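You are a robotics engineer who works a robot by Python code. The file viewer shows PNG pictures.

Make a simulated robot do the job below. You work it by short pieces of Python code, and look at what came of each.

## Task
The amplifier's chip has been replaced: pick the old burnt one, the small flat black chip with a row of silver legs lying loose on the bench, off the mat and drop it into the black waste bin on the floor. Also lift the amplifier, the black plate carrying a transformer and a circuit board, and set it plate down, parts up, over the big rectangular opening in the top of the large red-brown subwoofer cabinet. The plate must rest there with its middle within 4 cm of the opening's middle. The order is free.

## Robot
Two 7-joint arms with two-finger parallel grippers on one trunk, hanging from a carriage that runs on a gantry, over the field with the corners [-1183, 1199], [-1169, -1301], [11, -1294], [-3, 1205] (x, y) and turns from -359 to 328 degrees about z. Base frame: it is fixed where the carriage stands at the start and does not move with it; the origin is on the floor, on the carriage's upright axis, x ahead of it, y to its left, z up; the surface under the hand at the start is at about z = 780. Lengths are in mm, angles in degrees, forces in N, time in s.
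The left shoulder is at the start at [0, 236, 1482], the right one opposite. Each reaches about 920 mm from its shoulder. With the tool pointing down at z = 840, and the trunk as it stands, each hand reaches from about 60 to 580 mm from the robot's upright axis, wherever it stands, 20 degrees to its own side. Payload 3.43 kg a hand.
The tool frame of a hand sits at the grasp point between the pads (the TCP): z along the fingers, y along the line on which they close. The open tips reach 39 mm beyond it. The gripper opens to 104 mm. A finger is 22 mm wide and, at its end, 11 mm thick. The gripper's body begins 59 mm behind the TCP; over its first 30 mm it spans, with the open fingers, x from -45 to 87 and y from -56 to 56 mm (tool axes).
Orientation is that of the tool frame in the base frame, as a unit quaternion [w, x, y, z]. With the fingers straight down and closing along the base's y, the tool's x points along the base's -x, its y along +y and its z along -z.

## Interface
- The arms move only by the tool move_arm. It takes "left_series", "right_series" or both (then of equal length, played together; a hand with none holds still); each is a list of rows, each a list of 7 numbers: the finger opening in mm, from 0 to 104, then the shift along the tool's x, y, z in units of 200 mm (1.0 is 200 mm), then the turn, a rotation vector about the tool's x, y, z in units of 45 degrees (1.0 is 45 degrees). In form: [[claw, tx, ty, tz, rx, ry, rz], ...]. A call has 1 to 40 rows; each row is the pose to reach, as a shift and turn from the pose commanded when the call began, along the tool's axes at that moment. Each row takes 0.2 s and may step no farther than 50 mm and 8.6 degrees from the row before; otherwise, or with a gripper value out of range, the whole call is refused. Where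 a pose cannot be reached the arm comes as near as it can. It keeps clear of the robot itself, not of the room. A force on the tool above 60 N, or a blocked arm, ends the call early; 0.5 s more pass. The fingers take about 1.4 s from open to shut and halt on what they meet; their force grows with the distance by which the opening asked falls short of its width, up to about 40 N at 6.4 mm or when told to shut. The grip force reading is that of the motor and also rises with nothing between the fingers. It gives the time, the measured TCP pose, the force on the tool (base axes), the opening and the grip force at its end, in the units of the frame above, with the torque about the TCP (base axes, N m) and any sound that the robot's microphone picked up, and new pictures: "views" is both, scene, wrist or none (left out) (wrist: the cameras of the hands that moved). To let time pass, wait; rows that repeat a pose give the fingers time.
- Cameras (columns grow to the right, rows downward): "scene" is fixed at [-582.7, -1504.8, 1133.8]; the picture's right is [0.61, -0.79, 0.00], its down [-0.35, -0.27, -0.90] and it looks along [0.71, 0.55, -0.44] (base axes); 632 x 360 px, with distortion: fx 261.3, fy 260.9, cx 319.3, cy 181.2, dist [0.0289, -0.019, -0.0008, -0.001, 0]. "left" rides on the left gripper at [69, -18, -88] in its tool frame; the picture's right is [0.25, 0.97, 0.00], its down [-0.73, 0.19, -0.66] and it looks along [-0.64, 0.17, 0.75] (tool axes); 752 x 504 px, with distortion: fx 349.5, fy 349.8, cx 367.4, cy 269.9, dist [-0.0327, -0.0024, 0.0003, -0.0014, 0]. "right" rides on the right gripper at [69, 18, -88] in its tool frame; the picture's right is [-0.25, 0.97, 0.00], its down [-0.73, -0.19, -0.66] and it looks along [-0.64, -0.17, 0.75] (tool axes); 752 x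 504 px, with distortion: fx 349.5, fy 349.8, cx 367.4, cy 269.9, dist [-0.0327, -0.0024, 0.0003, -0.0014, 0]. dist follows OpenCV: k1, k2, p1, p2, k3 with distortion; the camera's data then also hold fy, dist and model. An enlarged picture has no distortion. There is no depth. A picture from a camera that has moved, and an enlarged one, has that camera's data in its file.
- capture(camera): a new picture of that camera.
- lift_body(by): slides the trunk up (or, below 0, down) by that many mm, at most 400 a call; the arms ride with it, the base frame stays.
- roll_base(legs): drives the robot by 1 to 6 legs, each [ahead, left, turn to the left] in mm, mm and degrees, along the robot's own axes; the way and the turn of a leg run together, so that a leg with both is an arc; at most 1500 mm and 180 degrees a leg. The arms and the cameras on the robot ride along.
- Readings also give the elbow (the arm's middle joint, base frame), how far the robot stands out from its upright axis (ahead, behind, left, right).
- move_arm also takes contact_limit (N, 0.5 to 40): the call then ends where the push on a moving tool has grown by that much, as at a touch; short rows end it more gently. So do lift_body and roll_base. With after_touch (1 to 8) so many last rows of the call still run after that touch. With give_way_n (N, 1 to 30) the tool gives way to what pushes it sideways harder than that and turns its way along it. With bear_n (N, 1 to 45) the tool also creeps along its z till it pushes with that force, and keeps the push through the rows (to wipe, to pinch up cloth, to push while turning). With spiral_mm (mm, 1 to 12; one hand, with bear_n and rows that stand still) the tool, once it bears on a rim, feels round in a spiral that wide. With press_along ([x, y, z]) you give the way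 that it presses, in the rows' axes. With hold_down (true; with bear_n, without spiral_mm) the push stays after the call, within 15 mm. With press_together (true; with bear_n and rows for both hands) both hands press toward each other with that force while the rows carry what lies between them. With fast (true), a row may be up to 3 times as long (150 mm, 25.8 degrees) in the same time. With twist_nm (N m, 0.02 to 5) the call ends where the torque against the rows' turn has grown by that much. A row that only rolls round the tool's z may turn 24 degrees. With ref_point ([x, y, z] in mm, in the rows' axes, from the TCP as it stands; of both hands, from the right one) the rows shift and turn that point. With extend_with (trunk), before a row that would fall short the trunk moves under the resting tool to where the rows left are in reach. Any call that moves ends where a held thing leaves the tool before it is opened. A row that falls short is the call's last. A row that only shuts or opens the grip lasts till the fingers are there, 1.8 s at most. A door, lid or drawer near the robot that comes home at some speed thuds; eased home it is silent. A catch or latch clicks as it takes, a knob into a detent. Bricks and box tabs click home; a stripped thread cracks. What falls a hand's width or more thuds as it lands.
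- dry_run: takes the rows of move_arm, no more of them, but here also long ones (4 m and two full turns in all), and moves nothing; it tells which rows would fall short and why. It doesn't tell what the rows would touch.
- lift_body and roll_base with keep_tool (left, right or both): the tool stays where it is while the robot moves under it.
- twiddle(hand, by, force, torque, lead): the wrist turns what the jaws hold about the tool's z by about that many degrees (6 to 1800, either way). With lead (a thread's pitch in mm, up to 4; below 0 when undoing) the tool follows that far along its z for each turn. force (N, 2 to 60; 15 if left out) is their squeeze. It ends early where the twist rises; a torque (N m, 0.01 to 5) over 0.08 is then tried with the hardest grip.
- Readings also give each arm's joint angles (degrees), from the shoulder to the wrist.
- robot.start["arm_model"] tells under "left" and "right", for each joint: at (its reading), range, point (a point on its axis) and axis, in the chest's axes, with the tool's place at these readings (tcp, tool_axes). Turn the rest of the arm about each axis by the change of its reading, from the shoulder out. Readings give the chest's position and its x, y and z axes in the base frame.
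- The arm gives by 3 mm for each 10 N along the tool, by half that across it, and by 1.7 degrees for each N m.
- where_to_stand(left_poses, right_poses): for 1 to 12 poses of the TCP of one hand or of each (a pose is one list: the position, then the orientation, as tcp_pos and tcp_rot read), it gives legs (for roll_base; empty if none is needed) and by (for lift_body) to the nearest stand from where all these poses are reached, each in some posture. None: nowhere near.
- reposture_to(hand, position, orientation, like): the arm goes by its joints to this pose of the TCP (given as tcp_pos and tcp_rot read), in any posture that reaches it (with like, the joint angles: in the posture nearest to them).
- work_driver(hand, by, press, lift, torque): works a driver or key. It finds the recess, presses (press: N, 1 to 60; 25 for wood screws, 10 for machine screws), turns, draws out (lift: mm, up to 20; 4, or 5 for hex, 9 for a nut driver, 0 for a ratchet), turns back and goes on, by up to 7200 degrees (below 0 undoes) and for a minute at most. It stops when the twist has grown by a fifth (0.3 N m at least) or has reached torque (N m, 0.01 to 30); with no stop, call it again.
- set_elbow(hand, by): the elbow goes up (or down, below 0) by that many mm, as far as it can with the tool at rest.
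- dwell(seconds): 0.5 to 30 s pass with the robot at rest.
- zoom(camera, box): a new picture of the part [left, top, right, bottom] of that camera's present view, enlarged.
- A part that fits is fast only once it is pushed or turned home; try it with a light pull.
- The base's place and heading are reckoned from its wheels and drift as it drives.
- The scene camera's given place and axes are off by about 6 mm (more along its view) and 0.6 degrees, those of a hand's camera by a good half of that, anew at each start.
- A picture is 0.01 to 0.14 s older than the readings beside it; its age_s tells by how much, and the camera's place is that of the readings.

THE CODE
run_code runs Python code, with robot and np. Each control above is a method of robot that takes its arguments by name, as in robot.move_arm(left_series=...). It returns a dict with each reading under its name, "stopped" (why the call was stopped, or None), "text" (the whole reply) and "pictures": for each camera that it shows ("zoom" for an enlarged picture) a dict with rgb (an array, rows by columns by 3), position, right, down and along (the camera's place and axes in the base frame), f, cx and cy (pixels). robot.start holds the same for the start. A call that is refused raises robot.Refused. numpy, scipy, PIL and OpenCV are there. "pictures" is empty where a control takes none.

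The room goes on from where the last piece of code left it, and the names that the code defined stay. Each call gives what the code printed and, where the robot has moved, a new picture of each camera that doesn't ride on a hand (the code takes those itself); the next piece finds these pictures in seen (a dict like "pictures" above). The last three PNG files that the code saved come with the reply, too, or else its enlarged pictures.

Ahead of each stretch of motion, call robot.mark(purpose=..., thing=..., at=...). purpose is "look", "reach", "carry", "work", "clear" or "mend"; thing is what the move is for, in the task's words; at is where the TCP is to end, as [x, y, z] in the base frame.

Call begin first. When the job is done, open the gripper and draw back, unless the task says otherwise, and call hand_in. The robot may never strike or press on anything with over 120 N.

Request:
begin()

```text
The code runs in /workdir/runs/start0.
time_s: 0.0
left_tcp_pos: [382.5, 126.8, 1160.9]
left_tcp_rot: [0.0, 0.0, 1.0, 0.0]
left_wrist_force: [0.3, -0.2, -0.4]
left_ft_torque: [0.0, 0.01, 0.0]
left_grip_width: 103.8
left_grip_force: 0.1
left_joint angles: [-15.8, -35.1, 75.4, 74.7, 114.9, 153.8, 130.7]
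left_elbow: [37.0, 224.6, 1252.3]
right_tcp_pos: [614.1, -241.8, 1215.9]
right_tcp_rot: [0.0, 0.0, 1.0, -0.001]
right_wrist_force: [0.7, -0.1, 0.0]
right_ft_torque: [0.0, -0.02, 0.03]
right_grip_width: 104.0
right_grip_force: 0.1
right_joint angles: [0.6, 52.4, -10.9, 76.6, 105.8, 163.9, 105.2]
right_elbow: [263.6, -239.5, 1286.4]
trunk travel left (down, up): [-576.0, 64.0]
robot x, y, heading: [-2.3, -0.8, 0.1]
stands out: [670.0, 174.0, 331.0, 308.0]
chest position: [0.7, -0.6, 1482.5]
chest axes: [[1.0, 0.0, 0.0], [0.0, 1.0, 0.0], [0.0, 0.0, 1.0]]
at 0 s; pictures: scene
```

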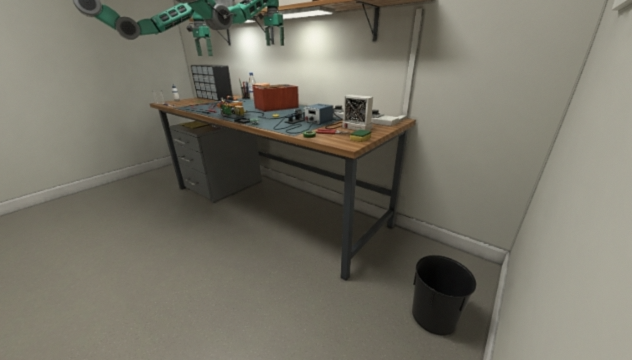

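```python
import numpy as np, cv2
from PIL import Image
print(robot.start.keys())
print(robot.start['text'])
print(robot.start['arm_model'])
def save(p,name):
    Image.fromarray(p['rgb']).save(name)
L0=robot.capture(camera='left'); R0=robot.capture(camera='right')
print(L0['pictures'].keys())
pl=L0['pictures']['left']; pr=R0['pictures']['right']
for p in (pl,pr): print({k:v for k,v in p.items() if k!='rgb'})
save(pl,'l0.png'); save(pr,'r0.png')
z=robot.zoom(camera='scene',box=[170,50,330,140]); pz=z['pictures']['zoom']; save(pz,'z0.png')
print({k:v for k,v in pz.items() if k!='rgb'}, pz['rgb'].shape)
```

```text
dict_keys(['stopped', 'text', 'time_s', 'left_tcp_pos', 'left_tcp_rot', 'left_wrist_force', 'left_ft_torque', 'left_grip_width', 'left_grip_force', 'left_joint angles', 'left_elbow', 'right_tcp_pos', 'right_tcp_rot', 'right_wrist_force', 'right_ft_torque', 'right_grip_width', 'right_grip_force', 'right_joint angles', 'right_elbow', 'trunk travel left (down, up)', 'robot x, y, heading', 'stands out', 'chest position', 'chest axes', 'pictures', 'arm_model'])
time_s: 0.0
left_tcp_pos: [382.5, 126.8, 1160.9]
left_tcp_rot: [0.0, 0.0, 1.0, 0.0]
left_wrist_force: [0.3, -0.2, -0.4]
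left_ft_torque: [0.0, 0.01, 0.0]
left_grip_width: 103.8
left_grip_force: 0.1
left_joint angles: [-15.8, -35.1, 75.4, 74.7, 114.9, 153.8, 130.7]
left_elbow: [37.0, 224.6, 1252.3]
right_tcp_pos: [614.1, -241.8, 1215.9]
right_tcp_rot: [0.0, 0.0, 1.0, -0.001]
right_wrist_force: [0.7, -0.1, 0.0]
right_ft_torque: [0.0, -0.02, 0.03]
right_grip_width: 104.0
right_grip_force: 0.1
right_joint angles: [0.6, 52.4, -10.9, 76.6, 105.8, 163.9, 105.2]
right_elbow: [263.6, -239.5, 1286.4]
trunk travel left (down, up): [-576.0, 64.0]
robot x, y, heading: [-2.3, -0.8, 0.1]
stands out: [670.0, 174.0, 331.0, 308.0]
chest position: [0.7, -0.6, 1482.5]
chest axes: [[1.0, 0.0, 0.0], [0.0, 1.0, 0.0], [0.0, 0.0, 1.0]]
{'left': {'at': [-15.81, -35.11, 75.41, 74.72, 114.92, 153.84, 130.73], 'range': [[-107.0, 107.0], [-66.0, 124.0], [-26.0, 95.0], [2.0, 147.0], [-164.0, 164.0], [-164.0, 164.0], [-172.0, 172.0]], 'point': [[0.0, 235.9, 102.8], [0.0, 235.9, 0.0], [-89.5, 261.2, -132.3], [38.7, 225.0, -231.3], [159.0, 190.9, -214.4], [382.3, 127.7, -106.1], [382.3, 127.7, -176.1]], 'axis': [[0.0, 0.0, 1.0], [-0.2725, -0.9622, 0.0], [-0.2725, -0.9622, 0.0], [-0.2725, -0.9622, 0.0], [-0.8719, 0.2469, -0.4229], [-0.6562, 0.565, 0.5001], [0.0, 0.0001, 1.0]], 'slides': [False, False, False, False, False, False, False], 'tcp': [382.3, 127.6, -320.6], 'tool_axes': [[-1.0, 0.0, 0.0], [0.0, 1.0, -0.0001], [0.0, -0.0001, -1.0]]}, 'right': {'at': [0.58, 52.39, -10.91, 76.57, 105.82, 163.87, 105.24], 'range': [[-107.0, 107.0], [-66.0, 124.0], [-26.0, 95.0], [2.0, 147.0], [-164.0, 164.0], [-164.0, 164.0], [-172.0, 172.0]], 'point': [[0.0, -235.9, 102.8], [0.0, -235.9, 0.0], [128.1, -237.2, -98.7], [263.3, -238.6, -195.0], [387.3, -239.8, -171.4], [613.3, -242.1, -51.0], [613.3, -242.1, -121.0]], 'axis': [[0.0, 0.0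, -1.0], [-0.0102, -0.9999, 0.0], [-0.0102, -0.9999, 0.0], [-0.0102, -0.9999, 0.0], [0.8825, -0.009, 0.4702], [0.8355, 0.2276, -0.5001], [0.0001, 0.0, -1.0]], 'slides': [False, False, False, False, False, False, False], 'tcp': [613.3, -242.2, -265.5], 'tool_axes': [[-1.0, 0.0, -0.0001], [0.0, 1.0, 0.0], [0.0001, 0.0, -1.0]]}}
dict_keys(['left'])
{'position': array([ 313.8,  109.3, 1249.6]), 'right': array([-2.539e-01,  9.672e-01, -2.000e-04]), 'down': array([0.7289, 0.1914, 0.6572]), 'along': array([ 0.6358,  0.1667, -0.7537]), 'f': 349.5, 'cx': 367.4, 'cy': 269.9, 'fy': 349.8, 'dist': array([-0.0327, -0.0024,  0.0003, -0.0014,  0.    ]), 'model': 'radial', 'age_s': 0.102}
{'position': array([ 544.5, -223.3, 1303.9]), 'right': array([2.520e-01, 9.677e-01, 5.000e-04]), 'down': array([ 0.7303, -0.1905,  0.6561]), 'along': array([ 0.6349, -0.165 , -0.7547]), 'f': 349.5, 'cx': 367.4, 'cy': 269.9, 'fy': 349.8, 'dist': array([-0.0327, -0.0024,  0.0003, -0.0014,  0.    ]), 'model': 'radial', 'age_s': 0.131}
{'position': array([ -582.7, -1504.8,  1133.8]), 'right': array([ 0.6079, -0.794 ,  0.    ]), 'down': array([-0.349 , -0.2672, -0.8982]), 'along': array([ 0.7132,  0.546 , -0.4395]), 'f': 1041.3, 'cx': 589.1, 'cy': 520.0, 'age_s': 0.107} (357, 632, 3)
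at 0 s; pictures: l0.png, r0.png, z0.png
```

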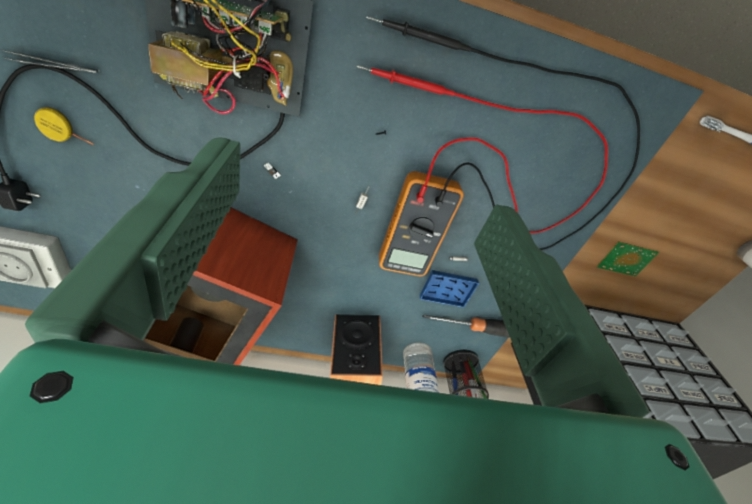

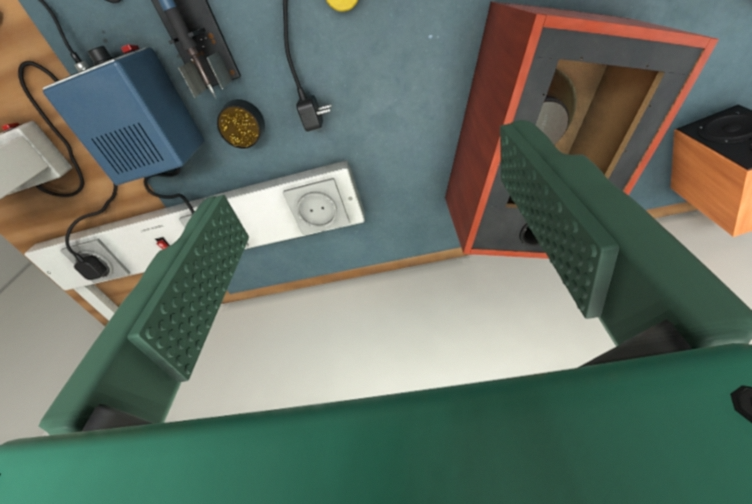

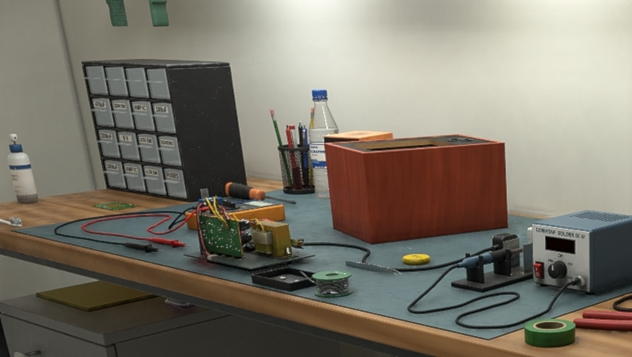

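```python
def zz(cam,box,name):
    p=robot.zoom(camera=cam,box=box)['pictures']['zoom']; save(p,name); print(name,{k:v for k,v in p.items() if k!='rgb'}, p['rgb'].shape); return p
zs1=zz('scene',[210,92,270,126],'zs1.png')
zl1=zz('left',[130,0,330,134],'zl1.png')
zl2=zz('left',[230,100,430,234],'zl2.png')
```

```text
zs1.png {'position': array([ -582.7, -1504.8,  1133.8]), 'right': array([ 0.6079, -0.794 ,  0.    ]), 'down': array([-0.349 , -0.2672, -0.8982]), 'along': array([ 0.7132,  0.546 , -0.4395]), 'f': 2746.4, 'cx': 1143.6, 'cy': 934.3, 'age_s': 0.107} (357, 632, 3)
zl1.png {'position': array([ 313.8,  109.3, 1249.6]), 'right': array([-2.539e-01,  9.672e-01, -2.000e-04]), 'down': array([0.7289, 0.1914, 0.6572]), 'along': array([ 0.6358,  0.1667, -0.7537]), 'f': 1220.3, 'cx': 871.6, 'cy': 980.1, 'age_s': 0.102} (503, 752, 3)
zl2.png {'position': array([ 313.8,  109.3, 1249.6]), 'right': array([-2.539e-01,  9.672e-01, -2.000e-04]), 'down': array([0.7289, 0.1914, 0.6572]), 'along': array([ 0.6358,  0.1667, -0.7537]), 'f': 1293.2, 'cx': 515.8, 'cy': 636.2, 'age_s': 0.102} (503, 752, 3)
at 0 s; pictures: zs1.png, zl1.png, zl2.png
```

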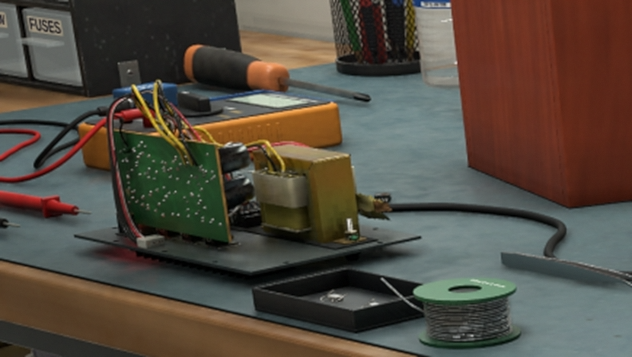

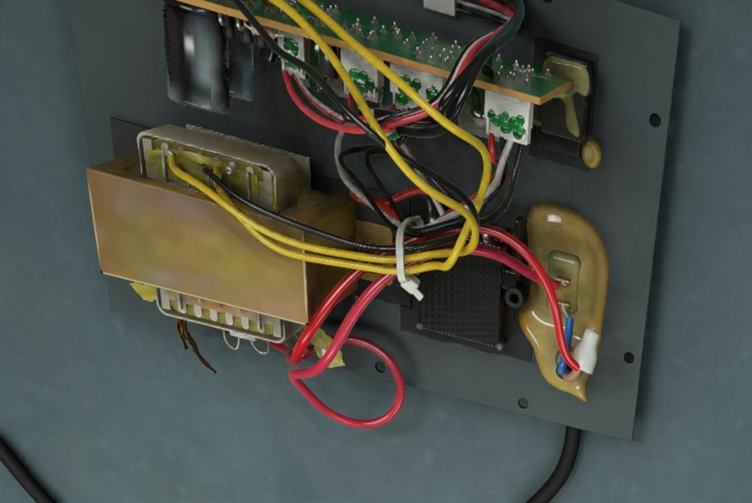

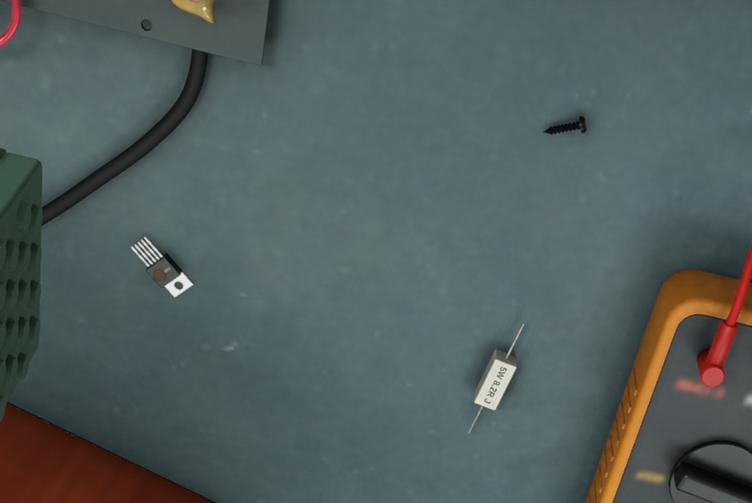

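```python
def ray(p,u,v):
    fx=p['f']; fy=p.get('fy',fx)
    if 'dist' in p and p['dist'] is not None:
        K=np.array([[fx,0,p['cx']],[0,fy,p['cy']],[0,0,1.]])
        x,y=cv2.undistortPoints(np.array([[[u,v]]],float),K,np.array(p['dist'],float))[0,0]
    else:
        x=(u-p['cx'])/fx; y=(v-p['cy'])/fy
    d=np.array(p['along'])+x*np.array(p['right'])+y*np.array(p['down'])
    return np.array(p['position'],float), d/np.linalg.norm(d)
def onz(p,u,v,z):
    o,d=ray(p,u,v); return o+d*(z-o[2])/d[2]
def tri(*obs):
    A=np.zeros((3,3)); b=np.zeros(3); rs=[]
    for p,u,v in obs:
        o,d=ray(p,u,v); M=np.eye(3)-np.outer(d,d); A+=M; b+=M@o; rs.append((o,M))
    X=np.linalg.solve(A,b)
    return X.round(1),[round(float(np.linalg.norm(M@(X-o))),1) for o,M in rs]
def proj(p,X):
    X=np.array(X,float)-p['position']; c=np.array([X@p['right'],X@p['down'],X@p['along']])
    fx=p['f']; fy=p.get('fy',fx)
    K=np.array([[fx,0,p['cx']],[0,fy,p['cy']],[0,0,1.]])
    D=np.array(p['dist'],float) if 'dist' in p else np.zeros(5)
    return cv2.projectPoints(c[None],np.zeros(3),np.zeros(3),K,D)[0][0,0]
np.set_printoptions(suppress=True,precision=2)
zl3=zz('left',[242,150,302,190],'zl3.png')
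zr1=zz('right',[440,0,740,270],'zr1.png')
zl4=zz('left',[120,190,330,380],'zl4.png')
print(onz(zl2,165,270,780))
```

```text
zl3.png {'position': array([ 313.8,  109.3, 1249.6]), 'right': array([-0.25,  0.97, -0.  ]), 'down': array([0.73, 0.19, 0.66]), 'along': array([ 0.64,  0.17, -0.75]), 'f': 4320.7, 'cx': 1560.9, 'cy': 1492.7, 'age_s': 0.102} (503, 752, 3)
zr1.png {'position': array([ 544.5, -223.3, 1303.9]), 'right': array([0.25, 0.97, 0.  ]), 'down': array([ 0.73, -0.19,  0.66]), 'along': array([ 0.63, -0.17, -0.75]), 'f': 598.8, 'cx': -12.2, 'cy': 503.2, 'age_s': 0.131} (503, 752, 3)
zl4.png {'position': array([ 313.8,  109.3, 1249.6]), 'right': array([-0.25,  0.97, -0.  ]), 'down': array([0.73, 0.19, 0.66]), 'along': array([ 0.64,  0.17, -0.75]), 'f': 909.7, 'cx': 752.5, 'cy': 211.6, 'age_s': 0.102} (503, 752, 3)
[562.79  34.41 780.  ]
at 0 s; pictures: zl3.png, zr1.png, zl4.png
```

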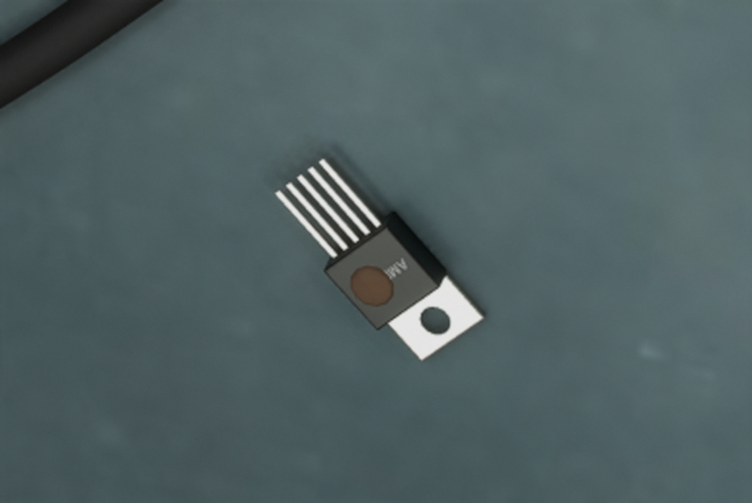

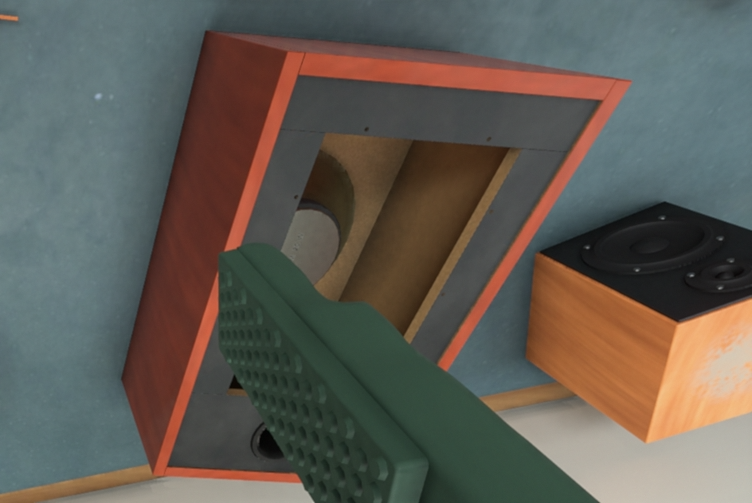

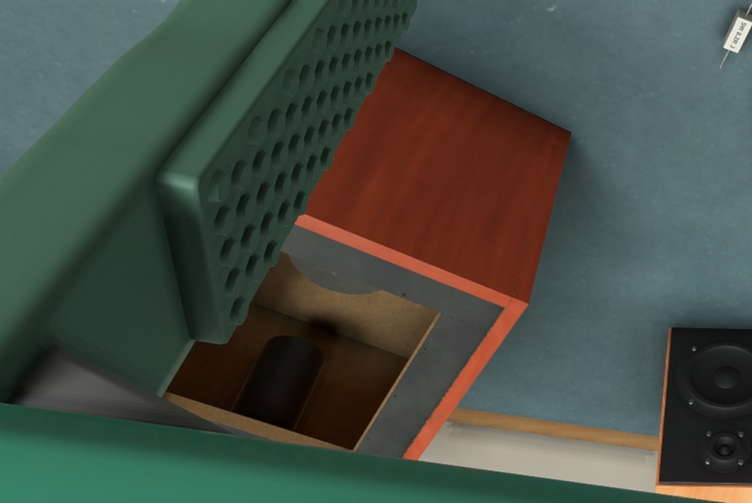

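```python
print('cab top near +y',tri((zl4,527,304),(zr1,631,81)))
print('open near +y',tri((zl4,439,313),(zr1,521,149)))
print('screw hole',tri((zl4,404,295),(zr1,489,139)))
print('speaker top near -y', tri((zl4,669,327),(zr1,537,252)))
print('white speck', tri((zl2,230,347),(zr1,99,97)))
zs2=zz('scene',[245,76,305,116],'zs2.png')
zr2=zz('right',[440,130,640,270],'zr2.png')
zs3=zz('scene',[400,245,490,345],'zs3.png')
```

```text
cab top near +y (array([664.2,  83.9, 935.9]), [2.0, 2.0])
open near +y (array([684.7,  41. , 933.6]), [2.1, 2.1])
screw hole (array([675.5,  23.4, 933.3]), [2.4, 2.4])
speaker top near -y (array([824.7, 178. , 791.7]), [1.9, 1.9])
white speck (array([714.4, -44.3, 483.7]), [89.7, 89.7])
zs2.png {'position': array([ -582.7, -1504.8,  1133.8]), 'right': array([ 0.61, -0.79,  0.  ]), 'down': array([-0.35, -0.27, -0.9 ]), 'along': array([ 0.71,  0.55, -0.44]), 'f': 2345.0, 'cx': 711.5, 'cy': 940.3, 'age_s': 0.107} (357, 632, 3)
zr2.png {'position': array([ 544.5, -223.3, 1303.9]), 'right': array([0.25, 0.97, 0.  ]), 'down': array([ 0.73, -0.19,  0.66]), 'along': array([ 0.63, -0.17, -0.75]), 'f': 1217.9, 'cx': -241.8, 'cy': 503.0, 'age_s': 0.131} (503, 752, 3)
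zs3.png {'position': array([ -582.7, -1504.8,  1133.8]), 'right': array([ 0.61, -0.79,  0.  ]), 'down': array([-0.35, -0.27, -0.9 ]), 'along': array([ 0.71,  0.55, -0.44]), 'f': 940.7, 'cx': -133.5, 'cy': -228.9, 'age_s': 0.107} (357, 632, 3)
at 0 s; pictures: zs2.png, zr2.png, zs3.png
```

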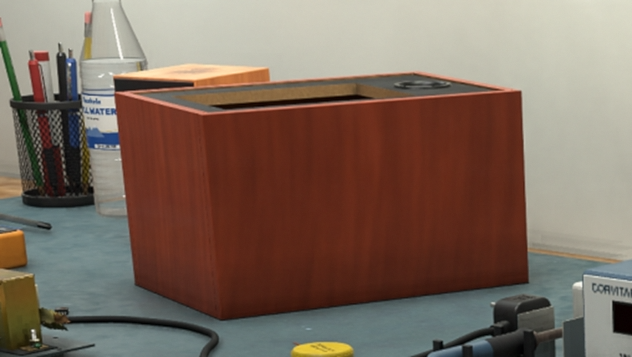

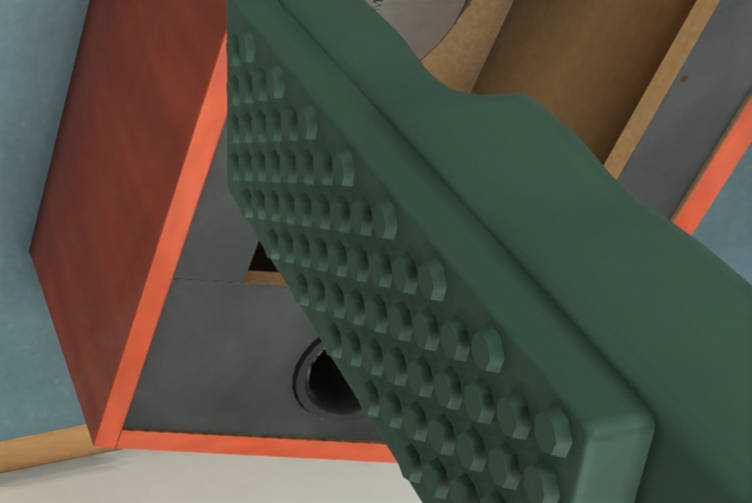

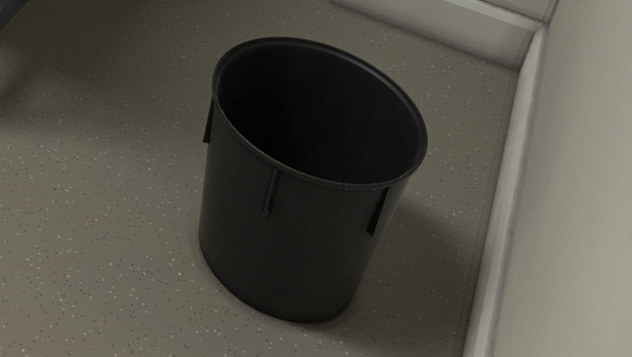

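```python
print('cab top near +y',tri((zl4,527,304),(zr1,631,81),(zs2,116,93)))
print('cab top near -y',tri((zr1,289,52),(zs2,203,114)))
print('cab top far -y',tri((zr2,95,446),(zs2,521,91)))
print('cab base near -y',tri((zr1,207,31),(zs2,220,319)))
print('cab base far -y',tri((zr2,30,251),(zs2,528,283)))
print('cab base near +y',tri((zl4,571,132),(zs2,135,285)))
print('open near +y',tri((zl4,439,313),(zr1,521,149),(zs2,177,92)))
for n,(p,u,v) in dict(a=(zr1,324,133),b=(zr1,521,149),c=(zr2,243,283),d=(zl4,439,313),e=(zl4,356,451), f=(zl4,165,394)).items(): print(n,onz(p,u,v,934))
print('plate far +y', tri((zl1,633,440),(zs1,165,205)))
for z in (795,800):
  print(z,[onz(zl1,*uv,z) for uv in [(633,440),(679,20),(113,312),(72,0)]])
  print(z,[onz(zs1,*uv,z) for uv in [(74,235),(250,273),(421,237)]])
# bin
for uv in [(300,322),(200,240),(350,305)]: print('bin base',onz(zs3,*uv,0))
for z in (250,280,300):
  print(z,[onz(zs3,*uv,z) for uv in [(213,80),(427,145),(290,38),(340,189)]])
```

```text
cab top near +y (array([680.5,  81.2, 922.8]), [2.8, 17.4, 18.6])
cab top near -y (array([620.4, -92.9, 923.6]), [16.1, 16.1])
cab top far -y (array([ 888.1, -174.6,  915. ]), [11.5, 11.5])
cab base near -y (array([619. , -93. , 774.7]), [15.9, 15.9])
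cab base far -y (array([ 882.2, -177.2,  766.7]), [13.5, 13.5])
cab base near +y (array([694.4,  80.2, 764.3]), [7.2, 7.2])
open near +y (array([702.1,  36.2, 922. ]), [3.1, 18.4, 20.2])
a [648.1  -65.11 934.  ]
b [682.87  38.78 934.  ]
c [ 800.12 -115.42  934.  ]
d [687.    41.91 934.  ]
e [823.77  -1.85 934.  ]
f [ 793.91 -103.65  934.  ]
plate far +y (array([462.5,  68.4, 785.5]), [13.4, 13.4])
795 [array([471.71,  62.68, 795.  ]), array([350.43,  60.45, 795.  ]), array([ 474.91, -110.92,  795.  ]), array([ 390.69, -110.93,  795.  ])]
795 [array([325.89, -20.9 , 795.  ]), array([ 327.11, -186.35,  795.  ]), array([ 445.74, -186.54,  795.  ])]
800 [array([469.98,  63.19, 800.  ]), array([350.03,  60.99, 800.  ]), array([ 473.13, -108.5 ,  800.  ]), array([ 389.85, -108.51,  800.  ])]
800 [array([312.48, -42.8 , 800.  ]), array([ 313.68, -205.81,  800.  ]), array([ 430.56, -205.99,  800.  ])]
bin base [  343.77 -1477.06     0.  ]
bin base [  381.82 -1336.98     0.  ]
bin base [  405.73 -1521.22     0.  ]
250 [array([  407.08, -1305.29,   250.  ]), array([  456.65, -1541.74,   250.  ]), array([  547.41, -1361.31,   250.  ]), array([  328.11, -1475.67,   250.  ])]
280 [array([  373.48, -1312.06,   280.  ]), array([  421.37, -1540.49,   280.  ]), array([  509.05, -1366.18,   280.  ]), array([  297.19, -1476.66,   280.  ])]
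300 [array([  351.08, -1316.58,   300.  ]), array([  397.85, -1539.65,   300.  ]), array([  483.48, -1369.43,   300.  ]), array([  276.58, -1477.32,   300.  ])]
at 0 s; pictures: none, as the robot has not moved
```

```python
zs4=zz('scene',[170,0,300,74],'zs4.png')
zs5=zz('scene',[260,0,440,102],'zs5.png')
zl5=zz('left',[0,30,240,230],'zl5.png')
```

```text
zs4.png {'position': array([ -582.7, -1504.8,  1133.8]), 'right': array([ 0.61, -0.79,  0.  ]), 'down': array([-0.35, -0.27, -0.9 ]), 'along': array([ 0.71,  0.55, -0.44]), 'f': 1272.1, 'cx': 721.2, 'cy': 873.6, 'age_s': 0.107} (357, 632, 3)
zs5.png {'position': array([ -582.7, -1504.8,  1133.8]), 'right': array([ 0.61, -0.79,  0.  ]), 'down': array([-0.35, -0.27, -0.9 ]), 'along': array([ 0.71,  0.55, -0.44]), 'f': 922.8, 'cx': 208.1, 'cy': 634.6, 'age_s': 0.107} (357, 632, 3)
zl5.png {'position': array([ 313.8,  109.3, 1249.6]), 'right': array([-0.25,  0.97, -0.  ]), 'down': array([0.73, 0.19, 0.66]), 'along': array([ 0.64,  0.17, -0.75]), 'f': 814.3, 'cx': 980.8, 'cy': 596.7, 'age_s': 0.102} (503, 752, 3)
at 0 s; pictures: zs4.png, zs5.png, zl5.png
```

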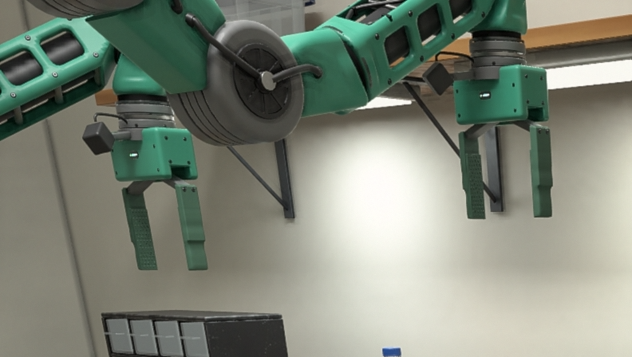

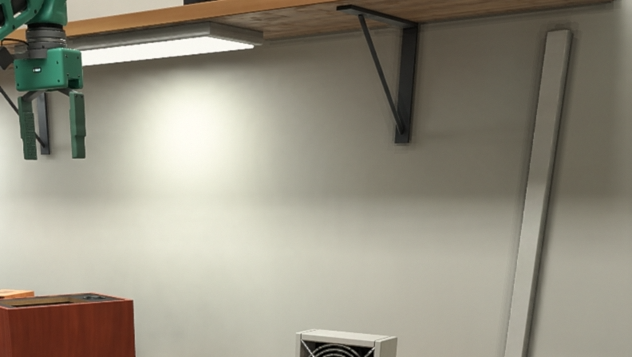

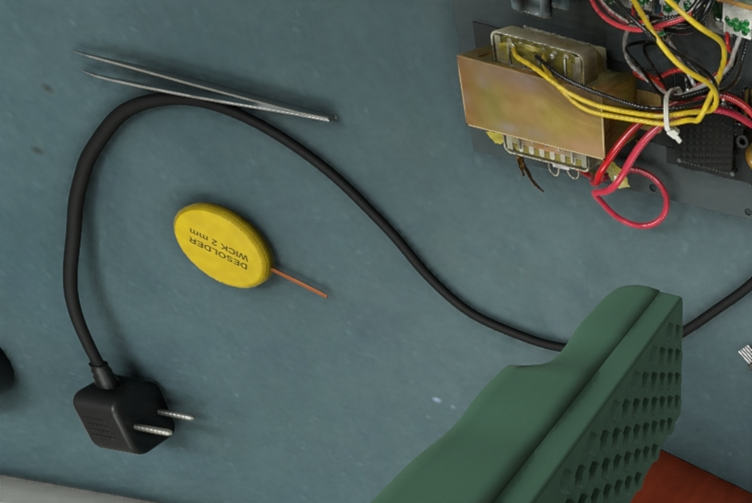

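```python
cord=[(zl2,200,52),(zl2,192,95),(zl2,165,130),(zl2,110,172),(zl2,45,215),(zl5,560,346),(zl5,510,332),(zl5,460,305),(zl5,420,267),(zl5,380,222),(zl5,330,173),(zl5,280,136),(zl5,230,110),(zl5,180,99),(zl5,140,103),(zl5,105,130),(zl5,82,175),(zl5,73,240),(zl5,72,300),(zl5,85,340),(zl5,100,368)]
C=np.array([onz(p,u,v,785) for p,u,v in cord]); print(C); print(np.linalg.norm(np.diff(C,axis=0),axis=1).sum())
print('plug',onz(zl5,120,412,795),'spool',onz(zl5,222,243,790),onz(zl5,175,225,790),onz(zl5,270,265,788),'wick end',onz(zl5,326,296,782))
print('tweezers',onz(zl5,78,52,782),onz(zl5,85,72,782),onz(zl5,335,119,784))
print('speck',tri((zl5,437,400),(zr1,99,97)))
zr3=zz('right',[200,0,400,160],'zr3.png')
zs6=zz('scene',[255,100,315,134],'zs6.png')
```

```text
[[ 476.78   40.33  785.  ]
 [ 491.9    39.04  785.  ]
 [ 506.53   30.9   785.  ]
 [ 526.88   12.81  785.  ]
 [ 549.46   -9.65  785.  ]
 [ 577.51  -81.24  785.  ]
 [ 575.9  -109.12  785.  ]
 [ 566.1  -135.19  785.  ]
 [ 548.7  -153.56  785.  ]
 [ 528.39 -170.08  785.  ]
 [ 508.66 -190.07  785.  ]
 [ 496.25 -210.24  785.  ]
 [ 489.8  -230.94  785.  ]
 [ 490.76 -253.25  785.  ]
 [ 497.73 -273.05  785.  ]
 [ 515.7  -294.91  785.  ]
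 [ 542.56 -315.44  785.  ]
 [ 581.29 -334.79  785.  ]
 [ 619.61 -350.41  785.  ]
 [ 645.25 -353.84  785.  ]
 [ 663.33 -352.91  785.  ]]
582.6721886567126
plug [ 685.95 -343.58  795.  ] spool [ 559.66 -252.42  790.  ] [ 555.63 -273.64  790.  ] [ 567.15 -232.2   788.  ] wick end [ 581.72 -210.68  782.  ]
tweezers [ 482.22 -295.81  782.  ] [ 490.77 -296.2   782.  ] [ 481.21 -181.99  784.  ]
speck (array([ 628.2, -158.7,  788. ]), [4.4, 4.4])
zr3.png {'position': array([ 544.5, -223.3, 1303.9]), 'right': array([0.25, 0.97, 0.  ]), 'down': array([ 0.73, -0.19,  0.66]), 'along': array([ 0.63, -0.17, -0.75]), 'f': 1049.1, 'cx': 583.7, 'cy': 834.3, 'age_s': 0.131} (503, 752, 3)
zs6.png {'position': array([ -582.7, -1504.8,  1133.8]), 'right': array([ 0.61, -0.79,  0.  ]), 'down': array([-0.35, -0.27, -0.9 ]), 'along': array([ 0.71,  0.55, -0.44]), 'f': 2746.4, 'cx': 674.7, 'cy': 852.1, 'age_s': 0.107} (357, 632, 3)
at 0 s; pictures: zr3.png, zs6.png
```

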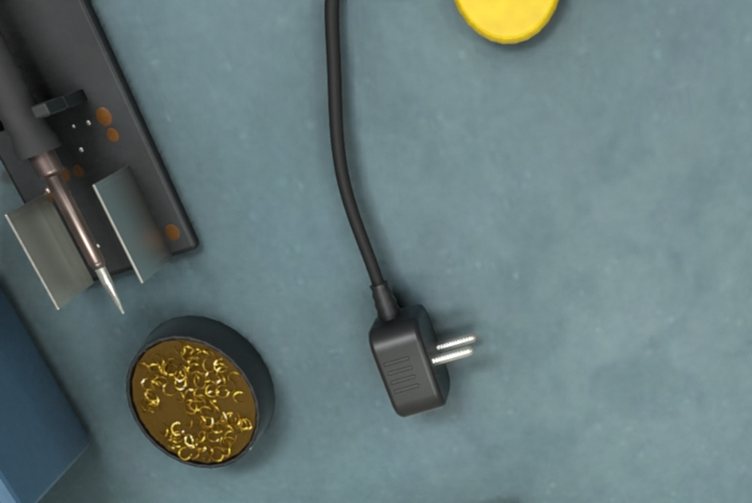

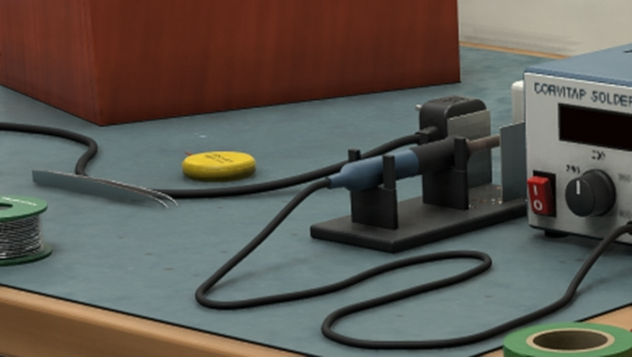

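```python
from scipy.spatial.transform import Rotation as Rot
from scipy.optimize import least_squares
known=[(zs4,147,269,[382.5,126.8+57.5,1121.9]),(zs4,198,269,[382.5,126.8-57.5,1121.9]),(zs4,476,218,[614.1,-241.8+57.5,1176.9]),(zs4,542,217,[614.1,-241.8-57.5,1176.9])]
for p,u,v,X in known: print(proj(p,X),(u,v))
def camid(p):
    return int(np.argmin([np.linalg.norm(p['position']-q['position']) for q in (zs1,pl,pr)]))
def corr(p,c):
    R=Rot.from_rotvec(np.radians(c[:3])).as_matrix(); q=dict(p)
    for k in ('right','down','along'): q[k]=R@p[k]
    q['position']=p['position']+c[3:6]; return q
pts={'tn+':[(zl4,527,304),(zr1,631,81),(zs2,116,93)],'tn-':[(zr1,289,52),(zs2,203,114)],'tf-':[(zr2,95,446),(zs2,521,91)],
 'bn-':[(zr1,207,31),(zs2,220,319)],'bf-':[(zr2,30,251),(zs2,528,283)],'bn+':[(zl4,571,132),(zs2,135,285)],
 'on+':[(zl4,439,313),(zr1,521,149),(zs2,177,92)],'screw':[(zl4,404,295),(zr1,489,139)],'spk':[(zl4,669,327),(zr1,537,252)],
 'speck':[(zl5,437,400),(zr1,99,97),(zs6,203,136)],'pin1':[(zl5,193,418),(zr3,474,339)],'pin2':[(zl5,172,433),(zr3,472,352)],
 'pl_n+':[(zl1,679,20),(zs1,74,235)],'pl_f-':[(zl1,113,312),(zs1,421,237)],'spool':[(zl5,220,243),(zs6,219,159)]}
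names=list(pts); X0=np.array([tri(*pts[n])[0] for n in names])
def res(x):
    c=x[:18].reshape(3,6); X=x[18:].reshape(-1,3); r=[]
    for n,P in zip(names,X):
        for p,u,v in pts[n]:
            r+=list((proj(corr(p,c[camid(p)]),P)-[u,v])/2.0)
    for p,u,v,P in known: r+=list((proj(corr(p,c[0]),P)-[u,v])/2.0)
    r+=list(c[0,:3]/0.6)+list(c[0,3:]/6)+list(c[1,:3]/0.35)+list(c[1,3:]/3.5)+list(c[2,:3]/0.35)+list(c[2,3:]/3.5)
    zb=[X[names.index(n),2] for n in ('bn-','bf-','bn+','speck')]; r+=[(z-np.mean(zb))/0.5 for z in zb]
    zt=[X[names.index(n),2] for n in ('tn-','tf-','tn+')]; r+=[(z-np.mean(zt))/0.5 for z in zt]
    return np.array(r)
s=least_squares(res,np.r_[np.zeros(18),X0.ravel()],loss='soft_l1')
CC=s.x[:18].reshape(3,6); print(CC); print(np.abs(s.fun).max(), s.cost)
for n,P in zip(names,s.x[18:].reshape(-1,3)): print(n,P,[ (proj(corr(p,CC[camid(p)]),P)-[u,v]).round(1) for p,u,v in pts[n]])
```

```text
[127.29 261.51] (147, 269)
[178.07 261.93] (198, 269)
[458.75 211.85] (476, 218)
[525.52 210.2 ] (542, 217)
[[ 0.27 -0.05  0.63 -0.51  0.51 -0.08]
 [-0.07  0.06 -0.17 -1.42 -0.57  1.55]
 [-0.11 -0.12 -0.07  9.22 -1.13 -3.58]]
2.6350074163536275 7.679105406378076
tn+ [674.09  82.23 928.86] [array([ 0.2, -0.1]), array([-0.3,  0.1]), array([-0.5, -0.9])]
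tn- [617.59 -86.93 928.89] [array([-0.1,  0.1]), array([-0.3,  0. ])]
tf- [ 871.99 -172.62  928.91] [array([ 0.2, -0.4]), array([ 0.9, -0.1])]
bn- [616.81 -86.45 779.91] [array([ 0.3, -0.3]), array([0.6, 0.5])]
bf- [ 870.89 -172.9   779.89] [array([ 0.1, -0.1]), array([0.3, 0.2])]
bn+ [673.09  82.17 779.83] [array([ 0.1, -0.3]), array([ 0.3, -0.8])]
on+ [694.07  38.01 928.42] [array([-0.7,  1.1]), array([-0.1,  0.4]), array([-5.1,  2.1])]
screw [684.57  20.38 927.71] [array([-0. , -0.1]), array([0.1, 0.1])]
spk [837.01 177.96 782.29] [array([-0.1, -0.1]), array([0.1, 0.1])]
speck [ 635.68 -163.74  779.84] [array([ 0.8, -0.4]), array([-0.9,  0.1]), array([ 0.1, -1.1])]
pin1 [ 681.51 -310.17  789.5 ] [array([-0.1, -0.3]), array([0.2, 0.1])]
pin2 [ 681.79 -309.74  807.88] [array([-0. , -0.1]), array([0.1, 0. ])]
pl_n+ [349.07  58.24 787.79] [array([-0.1,  0.1]), array([-0.2,  0.1])]
pl_f- [ 475.04 -116.47  788.19] [array([ 0.5, -0.6]), array([ 1.3, -0.8])]
spool [ 559.56 -258.71  788.32] [array([-0.8,  1.3]), array([-1.2,  1.2])]
at 0 s; pictures: none, as the robot has not moved
```

```python
S=lambda p:corr(p,CC[0]); Lc=lambda p:corr(p,CC[1]); Rc=lambda p:corr(p,CC[2])
def circ(P):
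    P=np.array(P)[:,:2]; A=np.c_[2*P,np.ones(len(P))]; s=np.linalg.lstsq(A,(P**2).sum(1),rcond=None)[0]; return s[:2],np.sqrt(s[2]+s[0]**2+s[1]**2)
base=[onz(S(zs3),*uv,0) for uv in [(200,240),(208,266),(230,293),(262,313),(300,322),(330,318),(350,304)]]
print('bin base',circ(base))
for z in (240,260,280,300): print(z,circ([onz(S(zs3),*uv,z) for uv in [(212,85),(225,53),(280,37),(340,50),(395,87),(427,145),(405,178),(350,189),(290,175),(235,135)]]))
print('right wall',[onz(S(zs3),*uv,0) for uv in [(518,72),(463,355)]],'back wall',[onz(S(zs3),*uv,0) for uv in [(335,3),(518,72)]])
sc=robot.start['pictures']['scene']
print('bench corners',[onz(S(sc),*uv,778) for uv in [(354,154),(415,120),(150,104)]],'leg',onz(S(sc),345,279,0))
def onx(p,u,v,x):
    o,d=ray(p,u,v); return o+d*(x-o[0])/d[0]
xw=1010
print('shelf back',onx(S(zs5),418,25,xw),onx(S(zs5),265,42,xw),'bracket low',onx(S(zs5),402,143,xw))
zsh=onx(S(zs5),418,25,xw)[2]
print('shelf front',onz(S(zs5),150,22,zsh),onz(S(zs5),280,8,zsh),'lamp',onz(S(zs5),210,37,zsh-25),onz(S(zs5),254,47,zsh-25))
print('chip',[onz(Lc(zl3),*uv,z) for uv,z in [((325,268),784.5),((387,222),784.5),((441,285),784.5),((378,330),784.5),((422,360),781.3),((484,318),781.3),((300,175),782.5)]])
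print('trafo',tri((Lc(zl1),87,168),(S(zs1),309,165)),tri((Lc(zl1),101,273),(S(zs1),349,154)))
print('plate',[onz(Lc(zl1),*uv,788) for uv in [(633,440),(679,20),(113,312)]],[onz(S(zs1),*uv,788) for uv in [(74,235),(250,273),(421,237)]])
print('open',[onz(Rc(p),u,v,928) for p,u,v in [(zr1,324,133),(zr1,521,149),(zr2,243,283)]],[onz(Lc(zl4),u,v,928) for u,v in [(439,313),(356,451),(165,394)]])
zs7=zz('scene',[218,97,250,121],'zs7.png')
zl6=zz('left',[140,20,260,110],'zl6.png')
```

```text
bin base (array([  424.04, -1406.84]), np.float64(97.40320737111709))
240 (array([  451.36, -1402.85]), np.float64(124.26825649701074))
260 (array([  428.21, -1405.12]), np.float64(121.48733467378369))
280 (array([  405.05, -1407.39]), np.float64(118.70641285054784))
300 (array([  381.9 , -1409.66]), np.float64(115.92549102730955))
right wall [array([ 1015.31, -1620.77,     0.  ]), array([  422.39, -1628.1 ,     0.  ])] back wall [array([ 1014.11, -1335.72,     0.  ]), array([ 1015.31, -1620.77,     0.  ])]
bench corners [array([  272.67, -1007.3 ,   778.  ]), array([1001.  , -986.68,  778.  ]), array([275.46, 857.7 , 778.  ])] leg [ 353.97 -948.56    0.  ]
shelf back [1010.   -685.19 1366.74] [1010.   -386.33 1366.48] bracket low [1010.   -673.13 1199.81]
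shelf front [ 714.63 -373.07 1366.74] [ 739.48 -601.44 1366.74] lamp [ 741.81 -471.   1341.74] [ 877.08 -457.63 1341.74]
chip [array([560.74,  25.93, 784.5 ]), array([553.3 ,  32.39, 784.5 ]), array([559.49,  39.01, 784.5 ]), array([566.95,  32.41, 784.5 ]), array([571.23,  37.18, 781.3 ]), array([564.07,  43.74, 781.3 ]), array([551.11,  22.05, 782.5 ])]
trafo (array([419. , -93.5, 837.1]), [1.7, 1.7]) (array([446.8, -93.5, 838.9]), [0.5, 0.5])
plate [array([472.63,  60.21, 788.  ]), array([349.09,  58.3 , 788.  ]), array([ 475.42, -116.72,  788.  ])] [array([348.88,  57.66, 788.  ]), array([ 349.86, -118.39,  788.  ]), array([ 473.8 , -116.79,  788.  ])]
open [array([658.94, -66.12, 928.  ]), array([694.  ,  38.28, 928.  ]), array([ 812.14, -116.81,  928.  ])] [array([693.63,  38.26, 928.  ]), array([833.28,  -6.89, 928.  ]), array([ 802.66, -111.02,  928.  ])]
zs7.png {'position': array([ -582.7, -1504.8,  1133.8]), 'right': array([ 0.61, -0.79,  0.  ]), 'down': array([-0.35, -0.27, -0.9 ]), 'along': array([ 0.71,  0.55, -0.44]), 'f': 3900.3, 'cx': 1580.8, 'cy': 1251.1, 'age_s': 0.107} (357, 632, 3)
zl6.png {'position': array([ 313.8,  109.3, 1249.6]), 'right': array([-0.25,  0.97, -0.  ]), 'down': array([0.73, 0.19, 0.66]), 'along': array([ 0.64,  0.17, -0.75]), 'f': 1811.5, 'cx': 1265.0, 'cy': 1339.9, 'age_s': 0.102} (503, 752, 3)
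at 0 s; pictures: zs7.png, zl6.png
```

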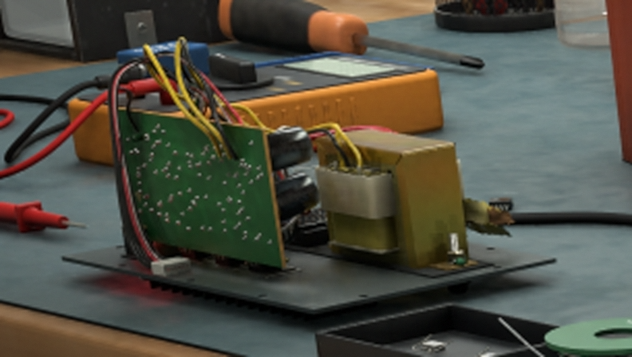

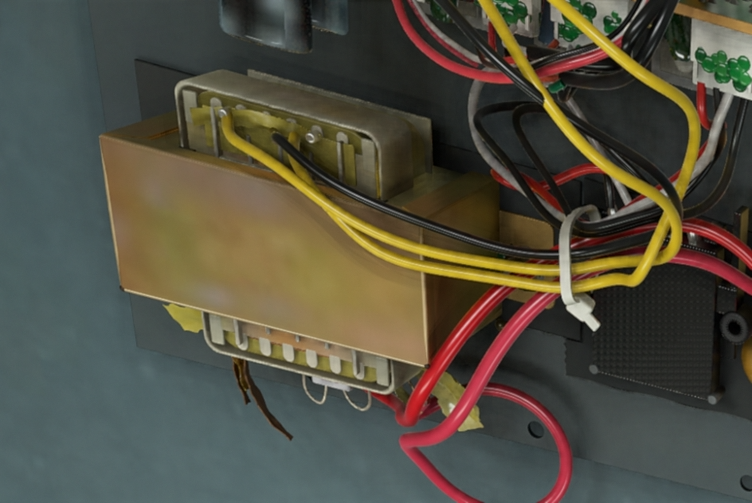

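```python
from scipy.spatial.transform import Slerp
from scipy.interpolate import CubicSpline, PchipInterpolator
print('trafo top',[onz(Lc(zl6),u,v,838) for u,v in [(100,135),(122,289),(427,365),(422,228)]])
Rdown=np.diag([-1.,1.,-1.])
def Ryaw(yaw,tilt=0.):  # tilt: about tool y
    return Rot.from_euler('z',yaw,degrees=True).as_matrix()@Rdown@Rot.from_euler('y',tilt,degrees=True).as_matrix()
def q2R(q): return Rot.from_quat([q[1],q[2],q[3],q[0]]).as_matrix()
def R2q(R):
    q=Rot.from_matrix(R).as_quat(); return [float(q[3]),float(q[0]),float(q[1]),float(q[2])]
state=robot.start
def pose(h,st=None):
    st=st or state; return np.array(st[h+'_tcp_pos'],float),q2R(st[h+'_tcp_rot'])
def yawof(R): return np.degrees(np.arctan2(R[1,1],R[0,1]))-90
def rows(h,traj,start=None):
    p0,R0=start or pose(h); out=[]
    for g,p,R in traj:
        out.append([float(g)]+[float(a) for a in R0.T@(np.array(p)-p0)/200]+[float(a) for a in Rot.from_matrix(R0.T@R).as_rotvec(degrees=True)/45])
    return out
def ease(n,a=0.3):
    t=np.linspace(0,1,2001); v=np.minimum(1,np.minimum(t,1-t)/a); v=np.sin(v*np.pi/2)**2+0.03; s=np.r_[0,np.cumsum((v[1:]+v[:-1])/2)]; s/=s[-1]
    return np.interp(np.arange(1,n+1)/n,t,s)
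def path(W,n,a=0.3):
    # W: rows of [grip,x,y,z,yaw,tilt], the first is the start
    W=np.array(W,float); d=np.maximum(np.linalg.norm(np.diff(W[:,1:4],axis=0),axis=1),np.maximum(np.abs(np.diff(W[:,4])),np.abs(np.diff(W[:,5])))*5)+1e-3
    s=np.r_[0,np.cumsum(d)]; f=PchipInterpolator(s/s[-1],W); Q=f(ease(n,a))
    return [(q[0],q[1:4],Ryaw(q[4],q[5])) for q in Q]
def steps(h,traj):
    p,R=pose(h); m=[0,0]
    for g,p2,R2 in traj:
        m=[max(m[0],np.linalg.norm(p2-p)),max(m[1],np.degrees(Rot.from_matrix(R.T@R2).magnitude()))]; p,R=p2,R2
    return np.round(m,1)
AM=robot.start['arm_model']
def fk(h,q):
    m=AM[h]; R=np.eye(3); t=np.zeros(3); P=[]
    for i in range(7):
        a=np.array(m['axis'][i]); c=np.array(m['point'][i]); P.append(R@c+t)
        Ri=Rot.from_rotvec(a/np.linalg.norm(a)*np.radians(q[i]-m['at'][i])).as_matrix()
        t=R@(c-Ri@c)+t; R=R@Ri
    return R@np.array(m['tcp'])+t,R@np.array(m['tool_axes']).T,np.array(P)
def ik(h,p,R,chest,head,q0):
    B=Rot.from_euler('z',head,degrees=True).as_matrix(); pc=B.T@(np.array(p,float)-chest); Rc_=B.T@R; rg=np.array(AM[h]['range'])
    def r(q):
        a,b,_=fk(h,q); return np.r_[a-pc,Rot.from_matrix(b.T@Rc_).as_rotvec()*300,(q-q0)*0.01]
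    s=least_squares(r,np.clip(q0,rg[:,0]+2.01,rg[:,1]-2.01),bounds=(rg[:,0]+2,rg[:,1]-2))
    return s.x,np.linalg.norm(s.fun[:6]),(B@fk(h,s.x)[2].T).T+chest
qr=np.array(AM['right']['at']); ql=np.array(AM['left']['at'])
for d in (0,150,200,250,300):
    for z in ((1150,) if d==0 else (819,)):
        q,e,P=ik('right',[560,32,z],Ryaw(47),np.array([0,0,1482-d]),0,qr); print(d,z,q.round(0),round(e,1),P[3].round(0))
for head,by in ((-20,-150),(-25,-120),(-30,-100)):
  for p,yw in (([433,-64,845],0.6),([433,-64,1000],0.6),([713,-48,1025],-108.5),([713,-48,987],-108.5)):
    q,e,P=ik('left',p,Ryaw(yw),np.array([0,by,1482-230]),head,ql); print(head,p,q.round(0),round(e,1),P[3].round(0))
print(robot.where_to_stand(right_poses=[[560,32,819]+R2q(Ryaw(47))])['text'])
print(robot.where_to_stand(left_poses=[[433,-64,845]+R2q(Ryaw(0)),[713,-48,1025]+R2q(Ryaw(-108.5)),[713,-48,985]+R2q(Ryaw(-108.5))])['text'])
```

```text
trafo top [array([420.45, -94.31, 838.  ]), array([447.25, -94.13, 838.  ]), array([446.24, -35.35, 838.  ]), array([421.03, -35.26, 838.  ])]
0 1150 [-26.  51. -14.  72. 125. 141. 104.] 0.0 [ 228. -127. 1274.]
150 819 [-26.  53. -18.  46. 150.  98. 129.] 0.0 [ 229. -127. 1125.]
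200 819 [-26.  50. -17.  58. 144. 111. 122.] 0.0 [ 220. -131. 1063.]
250 819 [-26.  49. -16.  66. 138. 123. 116.] 0.0 [ 219. -131. 1012.]
300 819 [-26.  50. -15.  70. 130. 134. 109.] 0.0 [ 224. -129.  968.]
-20 [433, -64, 845] [ -1. -36.  60.  82. 129. 135. 151.] 0.0 [ 86.  70. 989.]
-20 [433, -64, 1000] [ -1. -47.  93.  73. 108. 162. 129.] 11.0 [ 104.   63. 1057.]
-20 [713, -48, 1025] [  9.  43.  44.  21. 128. 138.  30.] 0.0 [ 349.   21. 1160.]
-20 [713, -48, 987] [  9.  40.  41.  24. 131. 133.  33.] 0.0 [ 346.   21. 1140.]
-25 [433, -64, 845] [ -0. -37.  59.  85. 129. 136. 155.] 0.0 [ 97.  95. 988.]
-25 [433, -64, 1000] [ -0. -49.  93.  76. 108. 162. 134.] 11.6 [ 114.   87. 1056.]
-25 [713, -48, 1025] [ 12.  37.  50.  22. 126. 140.  30.] 0.0 [ 354.   35. 1153.]
-25 [713, -48, 987] [ 12.  35.  46.  25. 130. 135.  34.] 0.0 [ 351.   36. 1132.]
-30 [433, -64, 845] [  2. -40.  59.  88. 129. 136. 158.] 0.0 [105. 111. 987.]
-30 [433, -64, 1000] [  2. -53.  93.  79. 108. 162. 136.] 12.0 [ 122.  102. 1055.]
-30 [713, -48, 1025] [ 16.  32.  56.  22. 124. 142.  30.] 0.0 [ 358.   43. 1146.]
-30 [713, -48, 987] [ 16.  29.  52.  26. 128. 137.  34.] 0.0 [ 354.   44. 1124.]
legs: [[0.0, 0.0, 15.0]]
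by: -400.0
legs: [[0.0, 0.0, -60.0]]
by: -100.0
at 0 s; pictures: scene
```

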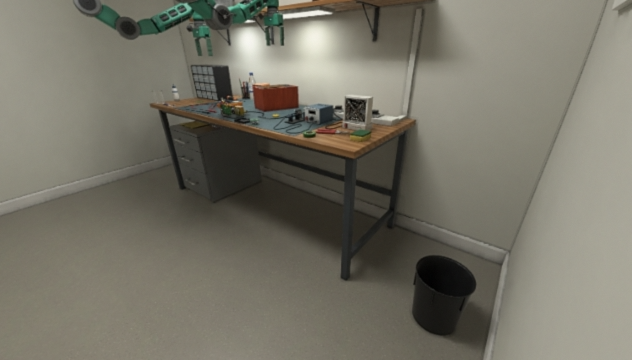

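```python
pR,RR=pose('right'); pL,RL=pose('left')
for d in (150,180,220):
    tr=path([[104,*pR,0,0],[40,560,32,1110,47,0],[30,560,32,819+d,47,0]],20)
    print(d,robot.dry_run(right_series=rows('right',tr))['text'])
def inbase(p,yaw,bx,by,head,d):
    B=Rot.from_euler('z',head,degrees=True).as_matrix(); q=B.T@(np.array(p,float)-[bx,by,0]); return [q[0],q[1],q[2]+d,yaw-head]
for bx,by,head in ((5,-120,-25),(5,-100,-35)):
  for d in (150,180):
    W=[[104,*pL,0,0]]+[[60,*inbase(p,yw,bx,by,head,d),0] for p,yw in (([433,-65,845],0.6),([470,-65,960],-10),([560,-60,1020],-50),([713,-48,1020],-108.5),([713,-48,987],-108.5))]
    print(head,d,np.array(W)[1:,1:5].round(0).tolist()); print(robot.dry_run(left_series=rows('left',path(W,40)))['text'])
```

```text
150 every row is in reach
180 every row is in reach
220 every row is in reach
-25 150 [[365.0, 231.0, 995.0, 26.0], [398.0, 246.0, 1110.0, 15.0], [478.0, 289.0, 1170.0, -25.0], [611.0, 364.0, 1170.0, -84.0], [611.0, 364.0, 1137.0, -84.0]]
every row is in reach
-25 180 [[365.0, 231.0, 1025.0, 26.0], [398.0, 246.0, 1140.0, 15.0], [478.0, 289.0, 1200.0, -25.0], [611.0, 364.0, 1200.0, -84.0], [611.0, 364.0, 1167.0, -84.0]]
every row is in reach
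-35 150 [[331.0, 274.0, 995.0, 36.0], [361.0, 295.0, 1110.0, 25.0], [432.0, 351.0, 1170.0, -15.0], [550.0, 449.0, 1170.0, -74.0], [550.0, 449.0, 1137.0, -74.0]]
every row is in reach
-35 180 [[331.0, 274.0, 1025.0, 36.0], [361.0, 295.0, 1140.0, 25.0], [432.0, 351.0, 1200.0, -15.0], [550.0, 449.0, 1200.0, -74.0], [550.0, 449.0, 1167.0, -74.0]]
every row is in reach
at 0 s; pictures: scene
```

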